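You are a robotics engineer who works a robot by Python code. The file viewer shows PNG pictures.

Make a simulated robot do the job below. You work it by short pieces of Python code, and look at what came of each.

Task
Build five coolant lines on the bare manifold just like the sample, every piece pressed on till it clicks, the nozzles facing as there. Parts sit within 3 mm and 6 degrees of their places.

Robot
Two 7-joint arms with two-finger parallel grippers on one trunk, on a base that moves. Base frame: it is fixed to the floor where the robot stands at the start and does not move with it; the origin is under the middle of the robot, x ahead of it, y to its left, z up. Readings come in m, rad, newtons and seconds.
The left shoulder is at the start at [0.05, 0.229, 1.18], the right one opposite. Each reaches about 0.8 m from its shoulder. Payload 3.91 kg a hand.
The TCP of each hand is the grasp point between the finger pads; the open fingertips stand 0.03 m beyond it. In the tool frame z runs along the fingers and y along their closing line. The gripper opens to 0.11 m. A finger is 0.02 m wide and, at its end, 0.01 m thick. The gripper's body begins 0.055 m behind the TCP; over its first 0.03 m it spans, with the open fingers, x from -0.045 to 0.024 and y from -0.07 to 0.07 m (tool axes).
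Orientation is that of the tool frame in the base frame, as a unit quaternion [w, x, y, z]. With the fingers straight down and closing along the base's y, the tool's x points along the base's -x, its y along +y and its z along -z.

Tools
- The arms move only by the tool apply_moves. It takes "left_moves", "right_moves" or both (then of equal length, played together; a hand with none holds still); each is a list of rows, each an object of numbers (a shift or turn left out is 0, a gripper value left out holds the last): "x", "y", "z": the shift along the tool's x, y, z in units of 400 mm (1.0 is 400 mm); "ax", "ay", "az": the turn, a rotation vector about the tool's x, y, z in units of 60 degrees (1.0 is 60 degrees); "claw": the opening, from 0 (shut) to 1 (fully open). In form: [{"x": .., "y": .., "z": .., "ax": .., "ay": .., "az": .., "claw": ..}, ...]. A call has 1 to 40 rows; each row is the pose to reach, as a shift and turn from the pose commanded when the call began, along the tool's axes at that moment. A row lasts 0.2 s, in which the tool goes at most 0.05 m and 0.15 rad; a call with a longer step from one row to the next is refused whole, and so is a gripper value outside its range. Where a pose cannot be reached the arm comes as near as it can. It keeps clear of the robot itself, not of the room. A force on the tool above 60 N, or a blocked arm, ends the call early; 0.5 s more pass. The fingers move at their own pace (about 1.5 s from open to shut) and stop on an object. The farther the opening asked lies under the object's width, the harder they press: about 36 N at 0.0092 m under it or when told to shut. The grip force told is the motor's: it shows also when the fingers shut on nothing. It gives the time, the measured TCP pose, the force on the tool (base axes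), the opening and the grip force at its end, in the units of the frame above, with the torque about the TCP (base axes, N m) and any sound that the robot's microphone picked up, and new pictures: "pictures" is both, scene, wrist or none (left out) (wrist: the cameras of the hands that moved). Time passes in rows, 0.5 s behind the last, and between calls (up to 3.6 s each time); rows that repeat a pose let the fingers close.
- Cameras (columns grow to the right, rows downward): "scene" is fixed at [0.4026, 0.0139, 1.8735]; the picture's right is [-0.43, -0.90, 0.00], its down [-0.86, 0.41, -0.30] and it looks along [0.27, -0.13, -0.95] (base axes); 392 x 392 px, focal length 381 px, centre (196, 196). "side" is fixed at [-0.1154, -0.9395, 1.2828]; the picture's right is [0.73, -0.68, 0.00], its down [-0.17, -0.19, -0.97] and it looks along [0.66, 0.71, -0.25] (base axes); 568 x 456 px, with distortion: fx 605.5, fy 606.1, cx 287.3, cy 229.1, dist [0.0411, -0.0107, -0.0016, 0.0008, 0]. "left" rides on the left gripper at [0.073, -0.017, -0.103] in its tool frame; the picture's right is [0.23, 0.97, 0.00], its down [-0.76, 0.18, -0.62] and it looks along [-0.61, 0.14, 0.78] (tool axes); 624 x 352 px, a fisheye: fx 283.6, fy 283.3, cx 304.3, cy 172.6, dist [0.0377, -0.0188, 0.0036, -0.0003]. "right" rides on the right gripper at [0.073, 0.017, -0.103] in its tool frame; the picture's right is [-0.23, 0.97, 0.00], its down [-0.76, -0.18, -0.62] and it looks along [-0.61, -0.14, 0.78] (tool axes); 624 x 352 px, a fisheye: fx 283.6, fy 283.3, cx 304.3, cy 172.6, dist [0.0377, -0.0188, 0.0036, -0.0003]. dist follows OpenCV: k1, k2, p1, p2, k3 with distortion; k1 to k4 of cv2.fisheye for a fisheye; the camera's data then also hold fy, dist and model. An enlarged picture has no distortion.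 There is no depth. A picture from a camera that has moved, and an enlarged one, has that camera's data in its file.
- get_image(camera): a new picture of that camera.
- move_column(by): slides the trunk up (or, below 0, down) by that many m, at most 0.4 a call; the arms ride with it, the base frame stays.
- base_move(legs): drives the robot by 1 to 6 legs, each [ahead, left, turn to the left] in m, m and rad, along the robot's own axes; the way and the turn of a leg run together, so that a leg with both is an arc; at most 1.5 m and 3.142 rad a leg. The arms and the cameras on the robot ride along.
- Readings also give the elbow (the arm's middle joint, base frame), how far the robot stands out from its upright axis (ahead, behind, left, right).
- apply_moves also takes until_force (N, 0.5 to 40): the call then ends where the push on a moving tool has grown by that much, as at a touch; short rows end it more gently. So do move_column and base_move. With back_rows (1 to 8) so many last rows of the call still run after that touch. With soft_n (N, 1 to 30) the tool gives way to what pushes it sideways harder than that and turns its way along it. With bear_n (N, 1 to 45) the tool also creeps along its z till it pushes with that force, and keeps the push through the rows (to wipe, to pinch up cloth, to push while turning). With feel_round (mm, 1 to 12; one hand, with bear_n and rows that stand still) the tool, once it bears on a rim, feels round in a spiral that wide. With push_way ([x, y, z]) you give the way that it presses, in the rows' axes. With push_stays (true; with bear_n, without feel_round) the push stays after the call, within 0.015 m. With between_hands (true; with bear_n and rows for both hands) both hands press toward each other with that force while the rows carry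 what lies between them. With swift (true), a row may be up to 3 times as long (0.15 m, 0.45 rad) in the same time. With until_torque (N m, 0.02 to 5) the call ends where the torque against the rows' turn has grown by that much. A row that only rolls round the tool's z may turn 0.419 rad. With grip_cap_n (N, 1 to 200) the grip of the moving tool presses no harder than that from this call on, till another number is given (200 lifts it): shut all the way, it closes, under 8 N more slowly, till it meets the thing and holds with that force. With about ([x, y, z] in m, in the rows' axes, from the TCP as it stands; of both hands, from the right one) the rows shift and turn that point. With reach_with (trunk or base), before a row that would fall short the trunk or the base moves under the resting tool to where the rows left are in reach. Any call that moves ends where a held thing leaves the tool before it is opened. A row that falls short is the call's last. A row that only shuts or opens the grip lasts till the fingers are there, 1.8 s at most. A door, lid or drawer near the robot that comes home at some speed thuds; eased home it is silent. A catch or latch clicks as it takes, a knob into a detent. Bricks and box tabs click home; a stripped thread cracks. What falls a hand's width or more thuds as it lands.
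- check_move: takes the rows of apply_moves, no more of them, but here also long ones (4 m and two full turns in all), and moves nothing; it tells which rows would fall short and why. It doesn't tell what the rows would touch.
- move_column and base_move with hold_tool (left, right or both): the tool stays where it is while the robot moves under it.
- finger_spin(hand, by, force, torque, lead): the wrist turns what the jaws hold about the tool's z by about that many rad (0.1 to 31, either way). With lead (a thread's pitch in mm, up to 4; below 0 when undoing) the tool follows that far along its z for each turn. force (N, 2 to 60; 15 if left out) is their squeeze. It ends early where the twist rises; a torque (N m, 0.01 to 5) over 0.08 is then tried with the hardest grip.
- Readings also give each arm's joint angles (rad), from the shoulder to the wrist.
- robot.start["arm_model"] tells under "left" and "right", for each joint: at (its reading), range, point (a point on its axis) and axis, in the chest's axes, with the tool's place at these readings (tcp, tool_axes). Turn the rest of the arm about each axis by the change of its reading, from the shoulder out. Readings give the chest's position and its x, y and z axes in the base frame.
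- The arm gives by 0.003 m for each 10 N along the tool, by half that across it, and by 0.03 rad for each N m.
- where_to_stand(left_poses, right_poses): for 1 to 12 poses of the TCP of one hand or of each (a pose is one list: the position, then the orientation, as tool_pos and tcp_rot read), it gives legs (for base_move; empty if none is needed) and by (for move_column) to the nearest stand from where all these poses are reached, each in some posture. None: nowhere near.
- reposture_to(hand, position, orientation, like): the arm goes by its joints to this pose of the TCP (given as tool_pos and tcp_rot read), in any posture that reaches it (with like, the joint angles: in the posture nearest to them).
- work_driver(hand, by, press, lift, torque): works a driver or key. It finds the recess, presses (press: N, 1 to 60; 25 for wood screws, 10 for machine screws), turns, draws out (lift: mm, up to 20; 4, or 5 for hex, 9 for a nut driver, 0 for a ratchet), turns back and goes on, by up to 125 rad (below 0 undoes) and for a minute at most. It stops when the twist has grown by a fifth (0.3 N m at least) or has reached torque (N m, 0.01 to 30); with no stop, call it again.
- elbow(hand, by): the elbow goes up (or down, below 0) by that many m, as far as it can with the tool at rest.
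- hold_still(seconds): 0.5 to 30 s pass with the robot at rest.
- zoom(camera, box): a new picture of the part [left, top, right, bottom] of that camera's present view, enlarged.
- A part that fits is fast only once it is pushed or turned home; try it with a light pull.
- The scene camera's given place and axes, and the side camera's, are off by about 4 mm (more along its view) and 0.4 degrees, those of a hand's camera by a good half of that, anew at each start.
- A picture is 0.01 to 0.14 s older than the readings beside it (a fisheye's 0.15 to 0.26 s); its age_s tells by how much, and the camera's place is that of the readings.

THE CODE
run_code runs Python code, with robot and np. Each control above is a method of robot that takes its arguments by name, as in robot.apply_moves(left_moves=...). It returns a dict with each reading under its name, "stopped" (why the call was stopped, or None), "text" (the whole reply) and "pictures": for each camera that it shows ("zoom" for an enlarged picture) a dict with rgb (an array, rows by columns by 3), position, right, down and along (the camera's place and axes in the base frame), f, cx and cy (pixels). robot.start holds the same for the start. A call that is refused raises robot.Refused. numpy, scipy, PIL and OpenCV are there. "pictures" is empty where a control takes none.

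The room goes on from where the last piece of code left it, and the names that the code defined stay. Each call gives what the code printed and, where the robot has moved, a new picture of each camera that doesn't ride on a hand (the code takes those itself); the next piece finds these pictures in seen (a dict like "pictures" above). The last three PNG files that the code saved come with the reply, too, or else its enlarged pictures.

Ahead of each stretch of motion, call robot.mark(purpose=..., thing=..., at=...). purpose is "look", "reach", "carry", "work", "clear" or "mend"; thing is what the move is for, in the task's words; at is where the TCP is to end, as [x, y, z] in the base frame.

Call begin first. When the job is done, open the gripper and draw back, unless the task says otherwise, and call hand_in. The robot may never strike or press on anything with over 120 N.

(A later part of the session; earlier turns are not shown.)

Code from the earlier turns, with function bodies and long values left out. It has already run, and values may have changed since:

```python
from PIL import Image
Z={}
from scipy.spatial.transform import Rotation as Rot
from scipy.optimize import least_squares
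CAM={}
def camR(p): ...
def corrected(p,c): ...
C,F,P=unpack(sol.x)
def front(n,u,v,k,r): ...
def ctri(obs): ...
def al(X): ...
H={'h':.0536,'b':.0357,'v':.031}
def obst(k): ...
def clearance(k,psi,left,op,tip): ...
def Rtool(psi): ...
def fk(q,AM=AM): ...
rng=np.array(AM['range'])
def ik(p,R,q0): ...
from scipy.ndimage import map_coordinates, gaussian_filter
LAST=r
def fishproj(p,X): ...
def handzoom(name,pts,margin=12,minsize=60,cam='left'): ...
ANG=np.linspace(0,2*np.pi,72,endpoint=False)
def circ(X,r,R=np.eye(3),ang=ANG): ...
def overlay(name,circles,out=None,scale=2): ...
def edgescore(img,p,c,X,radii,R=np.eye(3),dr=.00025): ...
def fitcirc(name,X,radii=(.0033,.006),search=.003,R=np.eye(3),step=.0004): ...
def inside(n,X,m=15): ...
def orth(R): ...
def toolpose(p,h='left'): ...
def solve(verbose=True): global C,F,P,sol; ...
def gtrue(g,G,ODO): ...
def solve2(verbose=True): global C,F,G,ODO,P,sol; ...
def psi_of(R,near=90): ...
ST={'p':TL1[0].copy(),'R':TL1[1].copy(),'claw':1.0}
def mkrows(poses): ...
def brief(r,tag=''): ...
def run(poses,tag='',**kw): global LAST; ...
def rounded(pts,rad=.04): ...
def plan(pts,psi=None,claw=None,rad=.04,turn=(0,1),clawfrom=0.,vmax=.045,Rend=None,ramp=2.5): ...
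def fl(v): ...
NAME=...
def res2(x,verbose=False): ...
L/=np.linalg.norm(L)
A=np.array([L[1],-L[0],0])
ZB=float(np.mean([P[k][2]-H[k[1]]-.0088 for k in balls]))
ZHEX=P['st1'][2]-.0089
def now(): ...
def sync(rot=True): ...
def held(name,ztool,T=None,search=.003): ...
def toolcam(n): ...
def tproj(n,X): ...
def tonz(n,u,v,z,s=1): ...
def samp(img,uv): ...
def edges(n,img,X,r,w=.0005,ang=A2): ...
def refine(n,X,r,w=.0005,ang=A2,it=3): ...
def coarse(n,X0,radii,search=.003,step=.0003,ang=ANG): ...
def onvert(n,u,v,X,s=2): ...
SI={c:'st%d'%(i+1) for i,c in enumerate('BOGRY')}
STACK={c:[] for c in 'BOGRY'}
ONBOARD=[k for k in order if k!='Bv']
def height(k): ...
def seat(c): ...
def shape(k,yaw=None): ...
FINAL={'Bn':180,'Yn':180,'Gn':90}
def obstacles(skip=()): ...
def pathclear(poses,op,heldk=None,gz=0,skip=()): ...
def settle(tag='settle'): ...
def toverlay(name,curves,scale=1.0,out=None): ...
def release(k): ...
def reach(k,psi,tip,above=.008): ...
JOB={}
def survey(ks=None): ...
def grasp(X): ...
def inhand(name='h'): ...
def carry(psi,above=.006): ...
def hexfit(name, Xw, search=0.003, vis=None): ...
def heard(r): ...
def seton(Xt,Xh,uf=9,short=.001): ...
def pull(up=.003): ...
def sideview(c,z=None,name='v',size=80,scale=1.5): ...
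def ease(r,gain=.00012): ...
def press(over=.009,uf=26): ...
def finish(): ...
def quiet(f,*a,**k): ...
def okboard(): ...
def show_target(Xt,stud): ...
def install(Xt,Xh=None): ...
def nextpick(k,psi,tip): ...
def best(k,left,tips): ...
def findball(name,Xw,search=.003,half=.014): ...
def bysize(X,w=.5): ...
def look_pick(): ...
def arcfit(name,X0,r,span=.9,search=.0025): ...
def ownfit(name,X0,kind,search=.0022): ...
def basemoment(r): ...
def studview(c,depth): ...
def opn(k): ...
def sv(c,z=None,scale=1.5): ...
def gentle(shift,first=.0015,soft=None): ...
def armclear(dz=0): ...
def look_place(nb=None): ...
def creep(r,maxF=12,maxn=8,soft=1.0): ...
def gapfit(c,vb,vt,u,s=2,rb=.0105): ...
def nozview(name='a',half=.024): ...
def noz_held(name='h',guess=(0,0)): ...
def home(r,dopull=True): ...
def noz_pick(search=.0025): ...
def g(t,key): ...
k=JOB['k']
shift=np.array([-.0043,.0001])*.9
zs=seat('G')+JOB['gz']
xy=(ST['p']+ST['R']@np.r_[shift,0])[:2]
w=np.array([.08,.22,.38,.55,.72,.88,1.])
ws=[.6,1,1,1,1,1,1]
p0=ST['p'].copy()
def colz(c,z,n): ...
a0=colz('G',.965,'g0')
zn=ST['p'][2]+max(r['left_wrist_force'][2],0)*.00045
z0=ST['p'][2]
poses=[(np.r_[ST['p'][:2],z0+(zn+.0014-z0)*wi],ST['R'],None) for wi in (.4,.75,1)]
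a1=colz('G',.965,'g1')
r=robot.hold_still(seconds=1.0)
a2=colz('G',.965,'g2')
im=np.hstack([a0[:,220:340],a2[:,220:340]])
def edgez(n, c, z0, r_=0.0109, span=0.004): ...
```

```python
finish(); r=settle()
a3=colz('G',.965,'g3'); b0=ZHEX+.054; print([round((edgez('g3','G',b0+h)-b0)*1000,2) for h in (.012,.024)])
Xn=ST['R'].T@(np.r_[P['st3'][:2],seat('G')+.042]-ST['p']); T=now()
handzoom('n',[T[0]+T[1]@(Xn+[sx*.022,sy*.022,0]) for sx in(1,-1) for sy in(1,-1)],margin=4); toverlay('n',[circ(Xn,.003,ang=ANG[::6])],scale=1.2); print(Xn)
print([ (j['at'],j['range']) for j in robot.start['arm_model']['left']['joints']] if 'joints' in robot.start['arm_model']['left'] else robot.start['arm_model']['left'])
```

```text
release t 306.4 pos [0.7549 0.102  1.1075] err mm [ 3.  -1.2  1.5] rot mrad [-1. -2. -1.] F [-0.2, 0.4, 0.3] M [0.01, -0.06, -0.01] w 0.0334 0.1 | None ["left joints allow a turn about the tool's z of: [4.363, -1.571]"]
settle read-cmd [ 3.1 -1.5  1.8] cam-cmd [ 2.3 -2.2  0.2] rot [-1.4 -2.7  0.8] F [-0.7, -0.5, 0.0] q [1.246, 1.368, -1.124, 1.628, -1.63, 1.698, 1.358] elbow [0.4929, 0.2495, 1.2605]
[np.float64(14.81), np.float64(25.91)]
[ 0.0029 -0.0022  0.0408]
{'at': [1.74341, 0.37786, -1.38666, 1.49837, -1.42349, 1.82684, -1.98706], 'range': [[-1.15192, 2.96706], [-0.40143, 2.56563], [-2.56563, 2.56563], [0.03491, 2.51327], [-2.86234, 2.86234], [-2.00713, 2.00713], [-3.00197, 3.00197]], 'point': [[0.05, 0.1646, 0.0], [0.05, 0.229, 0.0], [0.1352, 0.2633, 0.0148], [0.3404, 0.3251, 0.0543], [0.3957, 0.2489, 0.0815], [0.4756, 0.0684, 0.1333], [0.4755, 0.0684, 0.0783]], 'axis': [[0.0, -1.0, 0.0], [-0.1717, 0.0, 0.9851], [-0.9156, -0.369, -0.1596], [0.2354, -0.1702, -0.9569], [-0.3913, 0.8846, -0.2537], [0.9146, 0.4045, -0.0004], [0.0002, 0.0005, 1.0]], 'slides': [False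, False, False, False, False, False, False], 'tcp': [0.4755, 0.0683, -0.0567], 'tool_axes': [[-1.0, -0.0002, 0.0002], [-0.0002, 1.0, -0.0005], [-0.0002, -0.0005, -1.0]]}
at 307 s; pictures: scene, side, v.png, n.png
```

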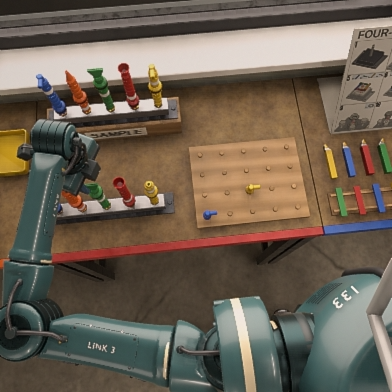

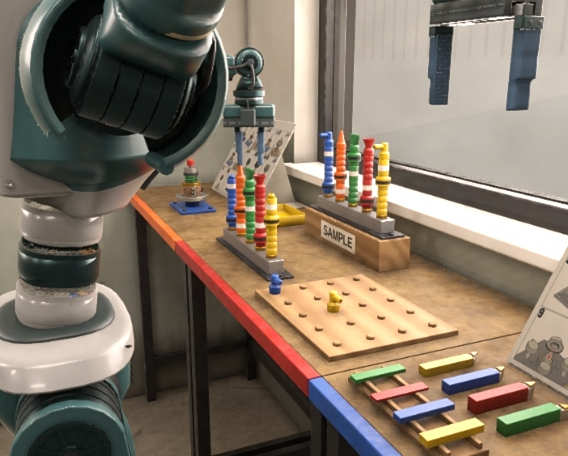

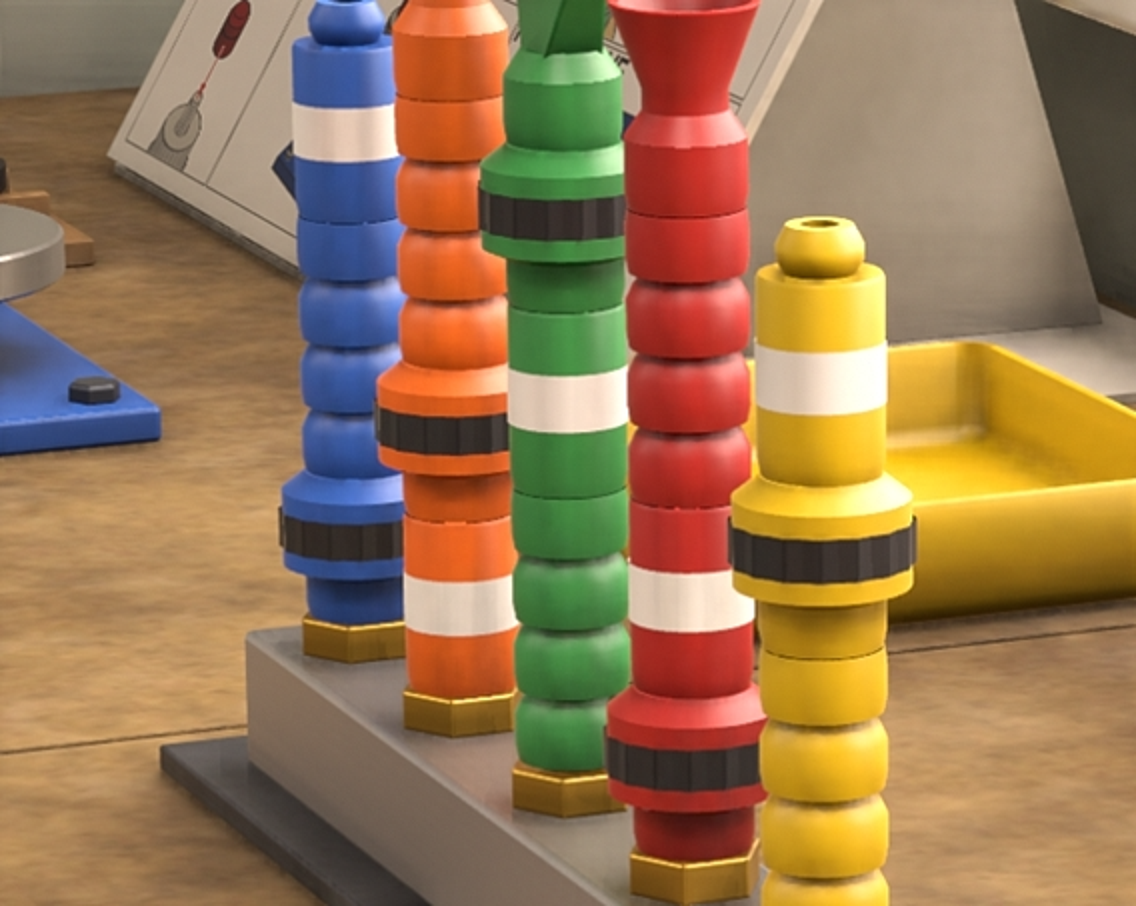

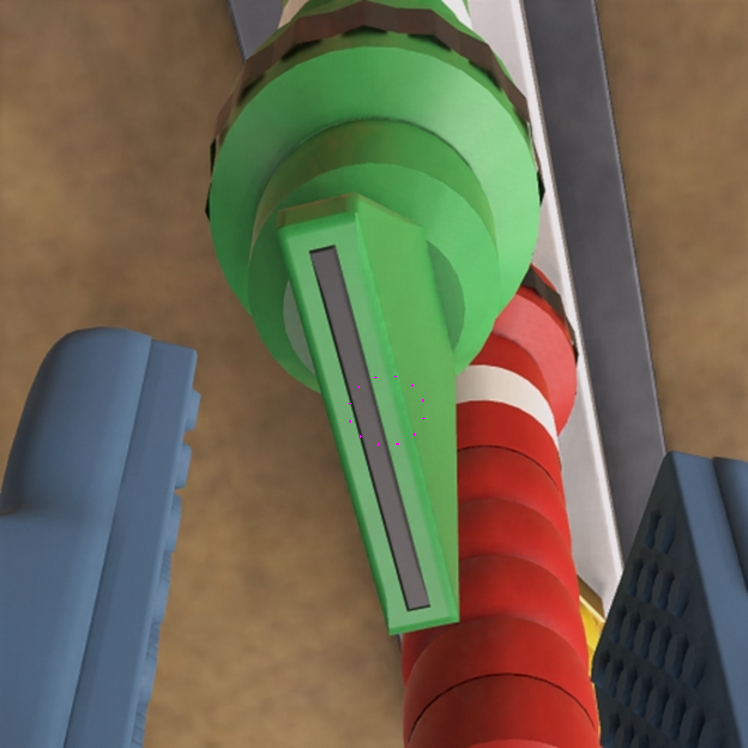

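```python
e1=tonz('n',322,249,.0395,1.2); e2=tonz('n',419,608,.0395,1.2); d=ST['R']@(e1-e2); print('blade from a',np.degrees(np.arctan2(d@L,d@A)),np.linalg.norm(d))
from scipy.spatial.transform import Slerp
UZ=np.array([0,0,1.])
def Rside(beta,yaw=0):
    b=np.radians(beta); z=A*np.cos(b)-UZ*np.sin(b); x=A*np.sin(b)+UZ*np.cos(b)
    return Rot.from_euler('z',np.radians(yaw)).as_matrix()@np.c_[x,np.cross(z,x),z]
print(np.abs(Rside(90)-Rtool(180)).max())
def plan3(pts,Rend,claw=None,rad=.04,turn=(0,1),clawfrom=0.,vmax=.04,ramp=2.5,wmax=.125):
    path=rounded([ST['p']]+[np.asarray(p,float) for p in pts],rad); s=np.r_[0,np.cumsum(np.linalg.norm(np.diff(path,axis=0),axis=1))]
    rv=Rot.from_matrix(Rend@ST['R'].T).as_rotvec()
    for n in range(2,41):
        t=np.arange(n)+.5; v=np.minimum(1,np.minimum(t,n-t)/ramp); u=np.cumsum(v)/v.sum(); w=np.clip((u-turn[0])/(turn[1]-turn[0]),0,1)
        if np.diff(np.r_[0,u]).max()*s[-1]<=vmax and np.diff(np.r_[0,w]).max()*np.linalg.norm(rv)<=wmax: break
    return [(np.array([np.interp(ui*s[-1],s,path[:,j]) for j in range(3)]),Rot.from_rotvec(rv*wi).as_matrix()@ST['R'],(claw if claw is not None and ui>=clawfrom else None)) for ui,wi in zip(u,w)]
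def obpts(skip=()):
    pts=[];lab=[]; an=np.linspace(0,2*np.pi,16,endpoint=False)
    for c in 'BOGRY':
        if c in skip: continue
        X=P[SI[c]]; z=ZHEX
        for k in STACK[c]:
            for x,y,r_,z0,z1 in shape(k,FINAL.get(k)):
                for zz in np.linspace(z0,z1,max(2,int((z1-z0)/.004))):
                    for a in an: pts.append([X[0]+x+r_*np.cos(a),X[1]+y+r_*np.sin(a),z+zz]); lab.append(k)
            z+=H.get(k[1],0)
    for k in ONBOARD:
        for x,y,r_,z0,z1 in shape(k):
            for zz in np.linspace(z0,z1,4):
                for a in an: pts.append([P[k][0]+x+r_*np.cos(a),P[k][1]+y+r_*np.sin(a),ZB+zz]); lab.append(k)
    for l in np.arange(.17,.53,.008):
        for a in np.arange(-.018,.0181,.006): pts.append(A*(.675+a)+L*l+UZ*.896); lab.append('manifold')
    for l in np.arange(-.3,.7,.02):
        for a in np.arange(.52,.9,.02): pts.append(A*a+L*l+UZ*.865); lab.append('table')
    return np.array(pts),lab
def clear3(poses,op,skip=()):
    O,lab=obpts(skip); seq=[(ST['p'],ST['R'])]+[q[:2] for q in poses]
    boxes={'f+':((-.01,op/2,-.06),(.01,op/2+.016,.03)),'f-':((-.01,-op/2-.016,-.06),(.01,-op/2,.03)),'body':((-.045,-.07,-.085),(.024,.07,-.055)),'back':((-.065,-.07,-.25),(.05,.07,-.085)),'cam':((.05,-.04,-.15),(.105,.01,-.083))}
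    best={b:(1,) for b in boxes}
    for i in range(len(seq)-1):
        for t in (0,.5,1):
            p=seq[i][0]*(1-t)+seq[i+1][0]*t; R=Slerp([0,1],Rot.from_matrix([seq[i][1],seq[i+1][1]]))(t).as_matrix(); d=(O-p)@R
            for b,(lo,hi) in boxes.items():
                dd=np.linalg.norm(np.clip(np.maximum(np.array(lo)-d,d-np.array(hi)),0,None),axis=1); m=dd.argmin()
                if dd[m]<best[b][0]: best[b]=(round(float(dd[m]),4),lab[m],i)
    return best
def armsim(poses):
    r=LAST; q=np.array(r['left_joint angles']); Rc=np.array(r['chest axes']).T; pc=np.array(r['chest position']); out=[]
    for p,R,_ in poses:
        q,e=ik(Rc.T@(p-pc),Rc.T@R,q); pts=[pc+Rc@x for x in fk(q)[2]]; out.append((q,e,al(pts[3]),al(pts[5])))
    return out
S3=P['st3']
for beta in (20,25,30):
    Rg=Rside(beta); G=np.r_[S3[:2],ZHEX+.040]-Rg[:,2]*.010; pre=G-A*.042
    pts=[ST['p']-A*.075+UZ*.004, pre-A*.035+UZ*.02, pre]
    poses=plan3(pts,Rg,claw=.038/.11,rad=[.06,.035],turn=(.08,.88),clawfrom=.3)+[(G,Rg,None)]
    print(beta,len(poses),clear3(poses,.038)); print(robot.check_move(left_moves=mkrows(poses))['text'])
    o=armsim(poses); print(o[-1][0].round(2),max(x[1] for x in o).round(2),o[-1][2].round(3),o[-1][3].round(3))
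```

```text
blade from a 90.6116006290625 0.031987120984109566
2.7755575615628914e-16
20 20 {'f+': (0.0075, 'Gh', 19), 'f-': (0.0075, 'Gh', 19), 'body': (0.0394, 'Gv', 19), 'back': (0.0492, 'table', 19), 'cam': (0.048, 'Gn', 19)}
left hand would fall short: row 16, 17, 18, 19, 20 (row 16: joint 2, 3 at its end (1 is at the shoulder); short by 0.008 m and 0.052 rad; another posture of the arm reaches the last pose; with reach_with the robot looks for a place from which the rows are in reach)
[ 1.54  1.53 -2.53  1.81 -1.21 -0.69 -0.42] 12.6 [0.328 0.41  1.259] [0.488 0.352 1.011]
25 19 {'f+': (0.0075, 'Gh', 18), 'f-': (0.0075, 'Gh', 18), 'body': (0.0339, 'Gv', 18), 'back': (0.049, 'Gv', 18), 'cam': (0.0376, 'Gn', 18)}
left hand would fall short: row 16, 17, 18, 19 (row 16: joint 2, 3 at its end (1 is at the shoulder); short by 0.012 m and 0.0 rad; another posture of the arm reaches the last pose; with reach_with the robot looks for a place from which the rows are in reach)
[ 2.01  1.94 -2.55  1.92 -2.84  0.09  0.97] 51.95 [0.218 0.393 1.218] [0.484 0.374 1.078]
30 19 {'f+': (0.0075, 'Gh', 18), 'f-': (0.0075, 'Gh', 18), 'body': (0.0285, 'Gv', 18), 'back': (0.0427, 'Gv', 18), 'cam': (0.0279, 'Gn', 18)}
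left hand would fall short: row 17, 18, 19 (row 17: joint 2, 3 at its end (1 is at the shoulder); short by 0.011 m and 0.0 rad; another posture of the arm reaches the last pose; with reach_with the robot looks for a place from which the rows are in reach)
[ 1.97  1.86 -2.55  1.91 -2.84  0.15  1.04] 38.58 [0.24  0.401 1.231] [0.498 0.369 1.08 ]
at 307 s; pictures: scene, side
```

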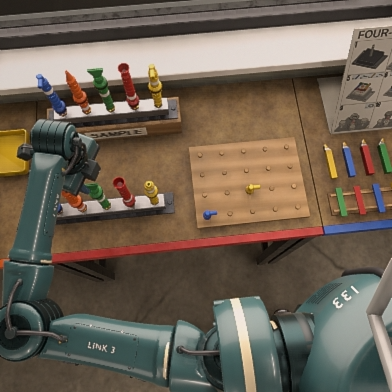

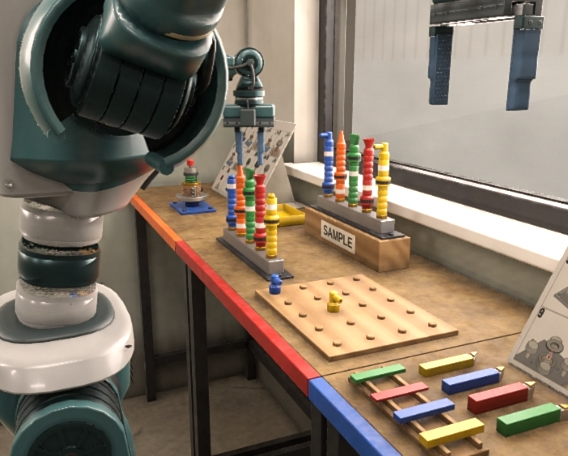

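```python
r=LAST; q0=np.array(r['left_joint angles']); Rc=np.array(r['chest axes']).T; pc=np.array(r['chest position']); print(pc, al(pc+Rc@fk(q0)[2][1]))
def ikel(p,R,q0,ze):
    pl,Rl=Rc.T@(p-pc),Rc.T@R
    f=lambda q:(lambda o:np.concatenate([(o[0]-pl)*1000,Rot.from_matrix(o[1]@Rl.T).as_rotvec()*300,[((pc+Rc@o[2][3])[2]-ze)*100],(q-q0)*.05]))(fk(q))
    s=least_squares(f,q0,bounds=(rng[:,0]+.02,rng[:,1]-.02)); return s.x,np.linalg.norm(s.fun[:7])
for beta in (20,30):
    Rg=Rside(beta); G=np.r_[S3[:2],ZHEX+.040]-Rg[:,2]*.010
    for seed in ([1.,1.,-1.2,1.8,-1.6,1.,1.],[1.,1.,-1.2,1.8,1.,-1.,-1.],[1.,1.,-1.2,1.8,0.,-1.,0.]):
        q=np.array(seed); print('beta',beta,'seed',seed)
        for ze in (.98,1.02,1.06,1.1,1.14,1.18,1.22,1.26):
            q,e=ikel(G,Rg,q,ze); pts=[pc+Rc@x for x in fk(q)[2]]; print('  ',ze,q.round(2),round(e,1),al(pts[3]).round(3))
```

```text
[ 0.1966 -0.2062  1.2761] [0.3042 0.1004 1.2761]
beta 20 seed [1.0, 1.0, -1.2, 1.8, -1.6, 1.0, 1.0]
   0.98 [-0.62  0.85  0.27  1.81  0.72 -0.08 -2.98] 12.3 [0.202 0.336 1.101]
   1.02 [-0.63  0.85  0.27  1.81  0.72 -0.08 -2.98] 8.4 [0.202 0.337 1.103]
   1.06 [-0.63  0.86  0.27  1.81  0.73 -0.08 -2.98] 4.5 [0.202 0.338 1.104]
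   1.1 [-0.63  0.86  0.27  1.81  0.73 -0.07 -2.98] 0.5 [0.203 0.339 1.105]
   1.14 [-0.69  1.01  0.19  1.81 -1.07 -0.12 -1.05] 0.0 [0.217 0.366 1.14 ]
   1.18 [-0.75  1.19  0.09  1.81 -1.28 -0.29 -0.7 ] 0.0 [0.242 0.389 1.18 ]
   1.22 [-0.76  1.39 -0.06  1.81 -1.27 -0.48 -0.55] 0.0 [0.278 0.405 1.22 ]
   1.26 [ 1.55  1.53 -2.55  1.81 -1.21 -0.69 -0.42] 0.1 [0.328 0.41  1.259]
beta 20 seed [1.0, 1.0, -1.2, 1.8, 1.0, -1.0, -1.0]
   0.98 [-0.62  0.85  0.27  1.81  0.72 -0.08 -2.98] 12.3 [0.202 0.336 1.101]
   1.02 [-0.63  0.85  0.27  1.81  0.72 -0.08 -2.98] 8.4 [0.202 0.337 1.103]
   1.06 [-0.63  0.86  0.27  1.81  0.73 -0.08 -2.98] 4.5 [0.202 0.338 1.104]
   1.1 [-0.63  0.86  0.27  1.81  0.73 -0.07 -2.98] 0.5 [0.203 0.339 1.105]
   1.14 [-0.69  1.01  0.19  1.81 -1.07 -0.12 -1.05] 0.0 [0.217 0.366 1.14 ]
   1.18 [-0.75  1.19  0.09  1.81 -1.28 -0.29 -0.7 ] 0.0 [0.242 0.389 1.18 ]
   1.22 [-0.76  1.39 -0.06  1.81 -1.27 -0.48 -0.55] 0.0 [0.278 0.405 1.22 ]
   1.26 [ 1.55  1.53 -2.55  1.81 -1.21 -0.69 -0.42] 0.1 [0.328 0.41  1.259]
beta 20 seed [1.0, 1.0, -1.2, 1.8, 0.0, -1.0, 0.0]
   0.98 [-0.62  0.85  0.27  1.81  0.72 -0.08 -2.98] 12.3 [0.202 0.336 1.101]
   1.02 [-0.63  0.85  0.27  1.81  0.72 -0.08 -2.98] 8.4 [0.202 0.337 1.103]
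   1.06 [-0.63  0.86  0.27  1.81  0.73 -0.08 -2.98] 4.5 [0.202 0.338 1.104]
   1.1 [-0.63  0.86  0.27  1.81  0.73 -0.07 -2.98] 0.5 [0.203 0.339 1.105]
   1.14 [-0.69  1.01  0.19  1.81 -1.07 -0.12 -1.05] 0.0 [0.217 0.366 1.14 ]
   1.18 [-0.75  1.19  0.09  1.81 -1.28 -0.29 -0.7 ] 0.0 [0.242 0.389 1.18 ]
   1.22 [-0.76  1.39 -0.06  1.81 -1.27 -0.48 -0.55] 0.0 [0.278 0.405 1.22 ]
   1.26 [ 1.55  1.53 -2.55  1.81 -1.21 -0.69 -0.42] 0.1 [0.328 0.41  1.259]
beta 30 seed [1.0, 1.0, -1.2, 1.8, -1.6, 1.0, 1.0]
   0.98 [ 1.72  1.63 -2.55  1.87 -0.9  -0.39 -0.75] 27.9 [0.301 0.411 1.259]
   1.02 [ 1.72  1.62 -2.55  1.86 -0.9  -0.39 -0.75] 23.9 [0.301 0.411 1.259]
   1.06 [ 1.72  1.62 -2.55  1.86 -0.91 -0.39 -0.75] 19.9 [0.301 0.411 1.259]
   1.1 [ 1.71  1.62 -2.55  1.86 -0.91 -0.39 -0.75] 15.9 [0.302 0.411 1.259]
   1.14 [ 1.71  1.62 -2.55  1.86 -0.91 -0.39 -0.75] 11.9 [0.302 0.411 1.259]
   1.18 [ 1.71  1.62 -2.55  1.86 -0.91 -0.39 -0.75] 7.9 [0.302 0.411 1.259]
   1.22 [ 1.71  1.62 -2.55  1.86 -0.91 -0.39 -0.75] 3.9 [0.302 0.411 1.259]
   1.26 [ 1.65  1.62 -2.49  1.86 -0.91 -0.4  -0.74] 0.0 [0.303 0.411 1.26 ]
beta 30 seed [1.0, 1.0, -1.2, 1.8, 1.0, -1.0, -1.0]
   0.98 [ 1.72  1.63 -2.55  1.87 -0.9  -0.39 -0.75] 27.9 [0.301 0.411 1.259]
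   1.02 [ 1.72  1.62 -2.55  1.86 -0.9  -0.39 -0.75] 23.9 [0.301 0.411 1.259]
   1.06 [ 1.72  1.62 -2.55  1.86 -0.91 -0.39 -0.75] 19.9 [0.301 0.411 1.259]
   1.1 [ 1.71  1.62 -2.55  1.86 -0.91 -0.39 -0.75] 15.9 [0.302 0.411 1.259]
   1.14 [ 1.71  1.62 -2.55  1.86 -0.91 -0.39 -0.75] 11.9 [0.302 0.411 1.259]
   1.18 [ 1.71  1.62 -2.55  1.86 -0.91 -0.39 -0.75] 7.9 [0.302 0.411 1.259]
   1.22 [ 1.71  1.62 -2.55  1.86 -0.91 -0.39 -0.75] 3.9 [0.302 0.411 1.259]
   1.26 [ 1.65  1.62 -2.49  1.86 -0.91 -0.4  -0.74] 0.0 [0.303 0.411 1.26 ]
beta 30 seed [1.0, 1.0, -1.2, 1.8, 0.0, -1.0, 0.0]
   0.98 [ 1.72  1.63 -2.55  1.87 -0.9  -0.39 -0.75] 27.9 [0.301 0.411 1.259]
   1.02 [ 1.72  1.62 -2.55  1.86 -0.9  -0.39 -0.75] 23.9 [0.301 0.411 1.259]
   1.06 [ 1.72  1.62 -2.55  1.86 -0.91 -0.39 -0.75] 19.9 [0.301 0.411 1.259]
   1.1 [ 1.71  1.62 -2.55  1.86 -0.91 -0.39 -0.75] 15.9 [0.302 0.411 1.259]
   1.14 [ 1.71  1.62 -2.55  1.86 -0.91 -0.39 -0.75] 11.9 [0.302 0.411 1.259]
   1.18 [ 1.71  1.62 -2.55  1.86 -0.91 -0.39 -0.75] 7.9 [0.302 0.411 1.259]
   1.22 [ 1.71  1.62 -2.55  1.86 -0.91 -0.39 -0.75] 3.9 [0.302 0.411 1.259]
   1.26 [ 1.65  1.62 -2.49  1.86 -0.91 -0.4  -0.74] 0.0 [0.303 0.411 1.26 ]
at 307 s; pictures: none, as the robot has not moved
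```

```python
print(okboard()); print({k:al(P[k]).round(3) for k in ONBOARD})
reach('Bn',260,.0035)
armclear(); armclear(-.04)
X=noz_pick(); print(X*1000)
Image.fromarray(robot.get_image(camera='left')['pictures']['left']['rgb']).resize((1248,704),Image.BICUBIC).save('l.png')
```

```text
changed or hidden: {}
{}
{'Bn': array([0.626, 0.086, 0.905]), 'Yn': array([ 0.686, -0.039,  0.905])}
reach Bn 11 rows; clearance (0.0111, 'Bn', 'row', 10, 'item', 0) every row is in reach
hover t 309.6 pos [ 0.6164 -0.1263  0.9417] err mm [-2.1  1.5 -1.4] rot mrad [ 3. -1. -4.] F [-1.1, 0.3, 0.4] M [0.0, -0.01, -0.01] w 0.0315 0.0 | None ["left joints allow a turn about the tool's z of: [5.585, -0.524]"]
settle read-cmd [-1.   2.2 -1.9] cam-cmd [-1.4  1.1 -2.1] rot [ 1.9  1.5 -2.6] F [0.4, 0.4, 0.1] q [0.979, 0.958, -1.361, 2.054, -1.995, 1.48, 2.473] elbow [0.558, 0.1688, 1.168]
arm clearance [0.204, 0.156, 0.124, 0.094, 0.083] elbow [0.557 0.165 1.169]
arm clearance [0.201, 0.151, 0.116, 0.082, 0.061] elbow [0.554 0.16  1.154]
expected [-0.64  1.42 59.22]
arc [-1.65  2.44 59.22] vs expected [ 0.08 -0.08] q 0.88
[-1.655   2.4385 59.2219]
at 310 s; pictures: scene, side, a.png, l.png
```

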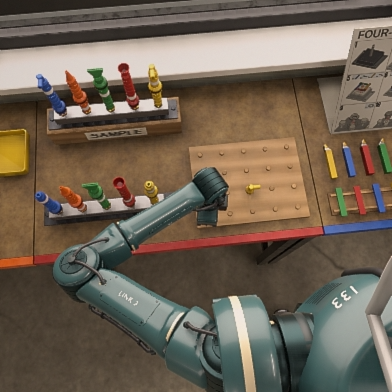

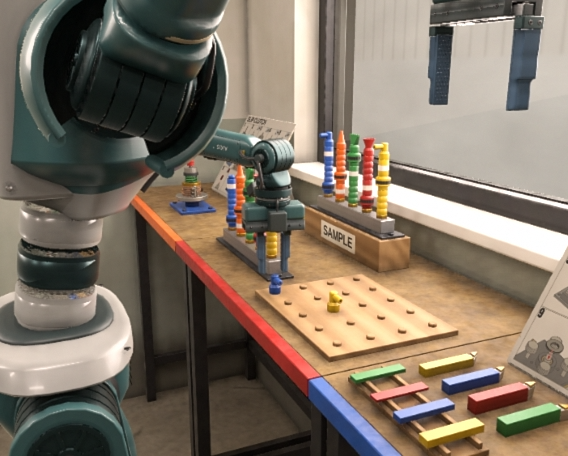

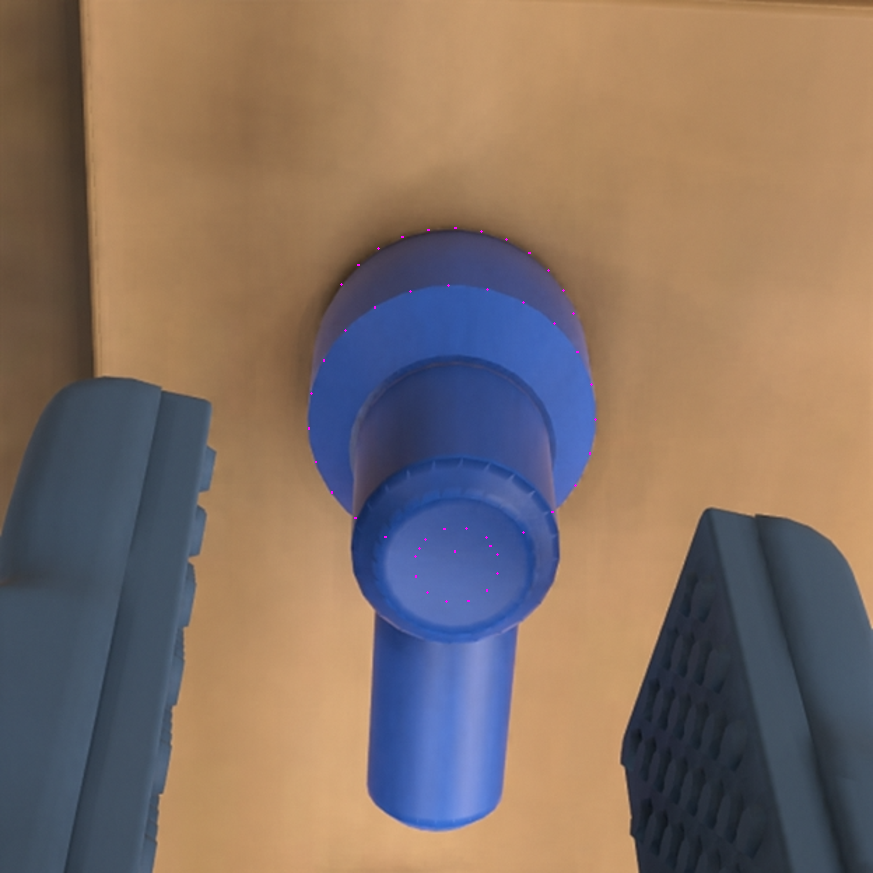

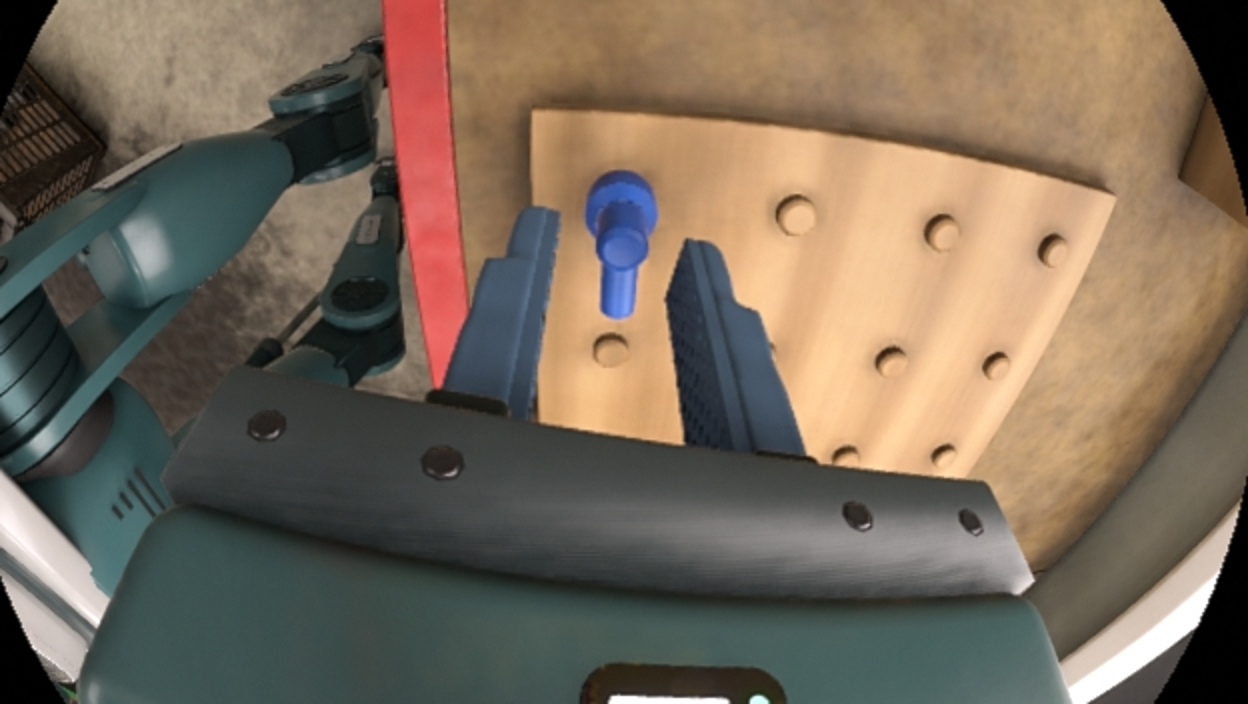

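```python
za=X[2]+.013-.0275
e1=tonz('a',446,625,za,1.4); e2=tonz('a',435,790,za,1.4); d=ST['R']@(e2-e1); d2=ST['R']@(e2-np.r_[X[:2],za]); print('arm from a',np.degrees(np.arctan2(d@L,d@A)),np.degrees(np.arctan2(d2@L,d2@A)))
r=grasp(X)
```

```text
arm from a -89.69106002800252 -89.89481198717266
descent clearance (0.0041, 'Bn', 'row', 3, 'item', 1)
grasp t 311.7 pos [ 0.6193 -0.1271  0.9023] err mm [ 0.8  0.7 -0.6] rot mrad [ 3. -1. -4.] F [-0.2, -0.3, -0.2] M [0.01, -0.03, 0.02] w 0.0217 35.9 | None ["left joints allow a turn about the tool's z of: [5.585, -0.524]"]
gz 0.0333 cam-cmd [ 0.6 -1.8 -0.2]
at 312 s; pictures: scene, side
```

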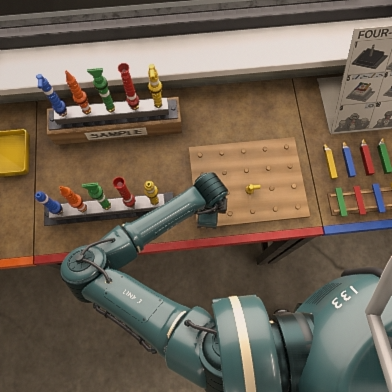

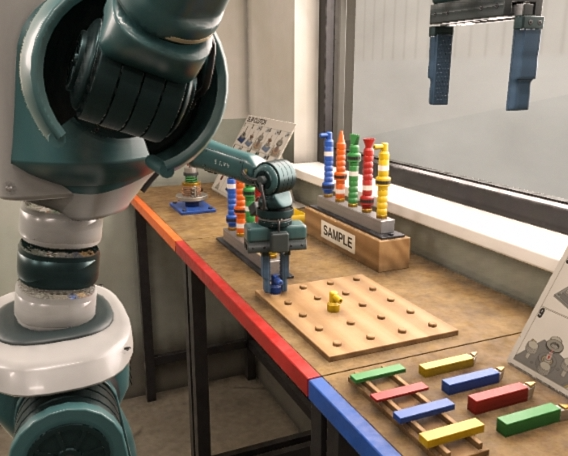

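```python
def carry(psi,above=.006,minc=.012):
    k=JOB['k']; c=k[0]; gz=JOB['gz']; S=P[SI[c]]; hv=np.r_[S[:2],seat(c)+.0089+gz+above]; p0=ST['p']
    ob=obstacles(); ztops=max([o[3] for o in ob if o[4] in ONBOARD]+[ZB+.01]); zs=max([o[3] for o in ob if o[4] not in ONBOARD and (np.array(o[:2])-S[:2])@L[:2]<.02])
    z1=ztops+gz+.03; z2=max(zs+gz+.026,hv[2]+.026); z1=max(z1,z1+(z2-z1)*.6)
    d=hv[:2]-p0[:2]; n=np.linalg.norm(d); d/=n; f5=np.clip(((P['st5'][:2]-p0[:2])@d-.06)/n,.25,.8)
    zm_=max(z1,z2)
    poses=plan([np.r_[p0[:2],z1],np.r_[p0[:2]+d*n*f5,zm_],np.r_[hv[:2],z2],hv],psi=psi,rad=[.03,.06,.024],turn=(.18,.85),Rend=Rtool(psi))
    cl=pathclear(poses[:-2],JOB['w']+.002,k,gz); ck=robot.check_move(left_moves=mkrows(poses))['text']; print('carry',k,len(poses),'rows; clearance',cl,ck)
    assert cl[0]>minc and ck.startswith('every row'),'not safe'
    robot.mark(purpose='carry',thing=NAME[k],at=fl(np.r_[S[:2],seat(c)+gz]))
    run(poses,'carry'); settle(); JOB['psi']=psi
carry(170,above=.008)
Xh=noz_held(); print(Xh*1000)
Xt=look_place(); print(Xt*1000)
sv('B',z=1.03,scale=2)
```

```text
carry Bn 20 rows; clearance (0.0259, 'On', 'row', 16, 'item', 6) every row is in reach
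carry t 316.2 pos [0.7964 0.2256 1.0745] err mm [-0.9 -0.2  0.3] rot mrad [5. 5. 6.] F [0.7, 0.1, 0.0] M [0.02, -0.02, -0.01] w 0.0216 36.0 | None ["left joints allow a turn about the tool's z of: [2.618, -3.316]"]
settle read-cmd [-0.9 -0.2 -0.1] cam-cmd [-3.1 -0.6  0. ] rot [4.3 4.5 6.2] F [-0.5, -1.0, 0.2] q [1.215, 1.356, -1.147, 1.175, -1.672, 1.614, -0.368] elbow [0.4952, 0.2453, 1.2535]
arc [ 0.07 -0.19 20.32] vs expected [0.07 0.01] q 0.89
[ 0.0692 -0.1914 20.3182]
coarse [ 0.8  -0.87 50.19] 16.0
arc [ 0.9  -0.71 50.19] vs expected [0.1  0.16] q 0.88
[ 0.9008 -0.7142 50.1857]
at 317 s; pictures: scene, side, h.png, t.png, v.png
```

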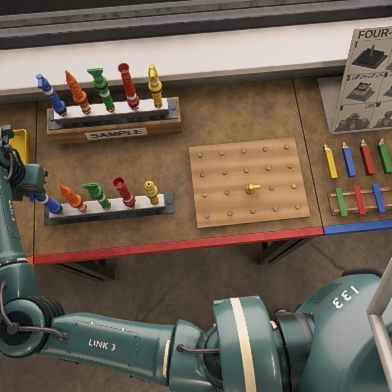

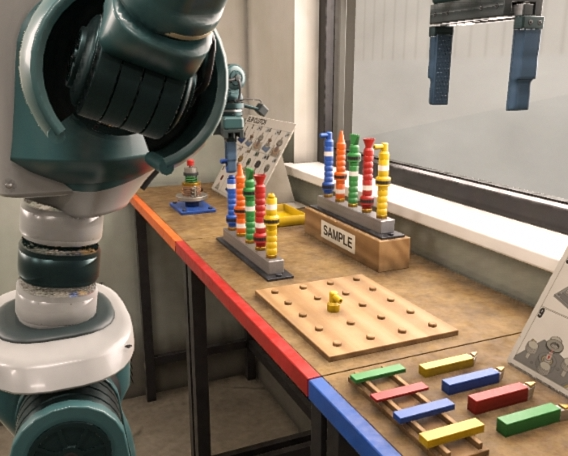

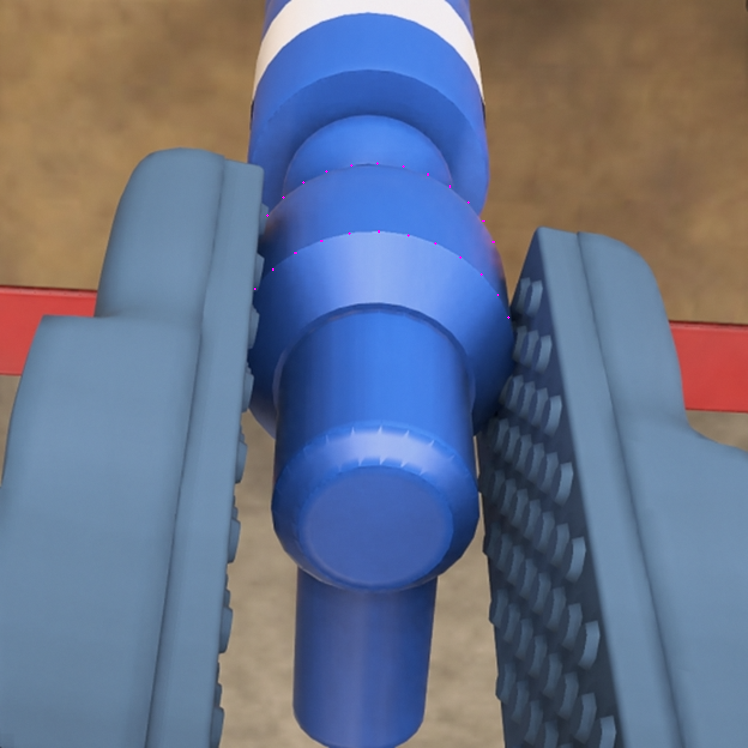

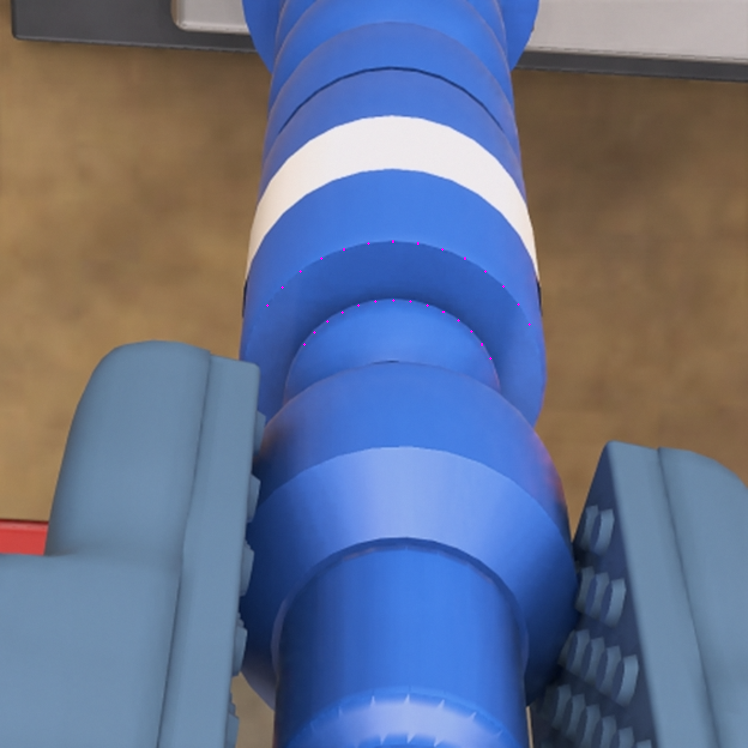

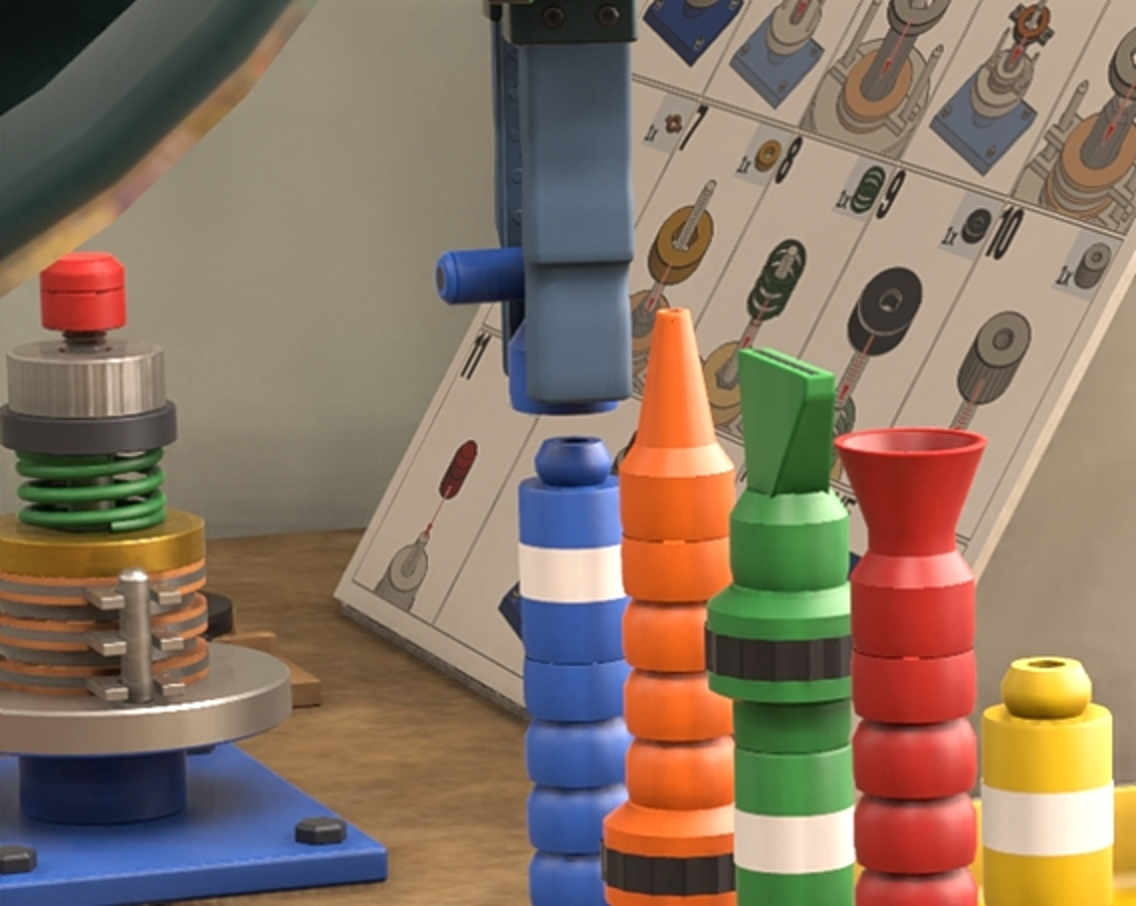

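```python
Xt=gapfit('B',414,441,568,rb=.0108); print(Xt*1000)
im=Image.fromarray(Z['v']['rgb']).crop((240,150,330,290)).resize((720,1120),Image.BICUBIC); im.save('v.png')
za=JOB['gz']-.0275
e2=tonz('h',360,715,za,1.2); d2=ST['R']@(e2-np.r_[JOB['held'][:2],za]); print('arm from a',np.degrees(np.arctan2(d2@L,d2@A)))
```

```text
held bottom z 1.0408 ball top z 1.0335 (model 1.0328) gap 7.38; model gap 8.07
coarse [ 1.1  -0.87 49.49] 16.0
arc [ 1.17 -0.78 49.49] vs expected [0.07 0.09] q 0.9
shift [ 1.1031 -0.5935]
[ 1.1723 -0.7849 49.4914]
arm from a -179.26023637010377
at 317 s; pictures: t.png, v.png
```

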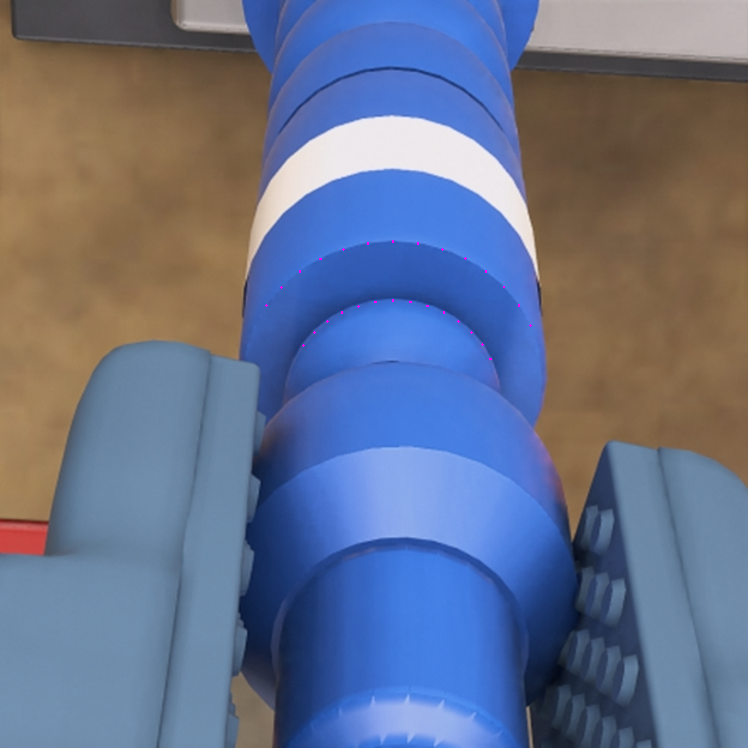

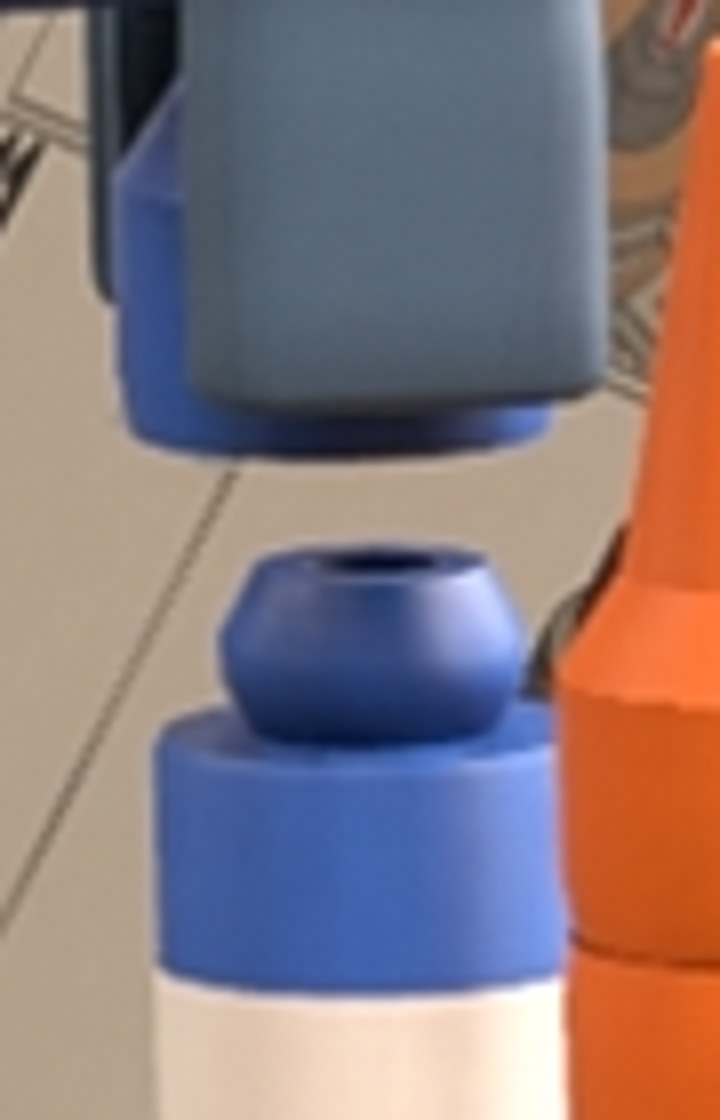

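```python
r=gentle(np.array([.00125,-.00055])*.9,soft=1.0)
sv('B',z=.98,scale=2)
```

```text
shift mm [ 1.13 -0.5 ]
set on t 318.6 pos [0.7988 0.2241 1.0601] err mm [ 1.8 -1.3  1.3] rot mrad [3. 1. 4.] F [-0.1, 0.6, -0.7] M [0.0, 0.02, -0.01] w 0.0216 36.0 | None ["left joints allow a turn about the tool's z of: [2.618, -3.316]"]
   base moment [-0.09  0.  ]
press t 319.3 pos [0.7973 0.2248 1.0582] err mm [ 0.3 -0.6  2.6] rot mrad [ 5. -1.  4.] F [-0.3, 0.9, 4.2] M [0.02, 0.02, 0.01] w 0.0216 35.5 | None ["left joints allow a turn about the tool's z of: [2.618, -3.316]", 'heard: snap']
   base moment [-0.12 -0.03] cmd-zs -1.7
pull t 320.1 pos [0.7974 0.2248 1.0582] err mm [ 0.4 -0.6 -0.3] rot mrad [ 1. -0.  2.] F [0.2, 0.4, -1.1] M [0.06, -0.04, -0.02] w 0.0216 35.5 | None ["left joints allow a turn about the tool's z of: [2.618, -3.316]"]
   base moment [-0.   -0.01]
pull t 320.5 pos [0.7974 0.2249 1.0582] err mm [ 0.4 -0.5 -0.9] rot mrad [ 1. -0.  2.] F [0.6, -0.3, -2.0] M [-0.01, 0.02, -0.03] w 0.0216 36.1 | None ["left joints allow a turn about the tool's z of: [2.618, -3.316]"]
at 321 s; pictures: scene, side, v.png
```

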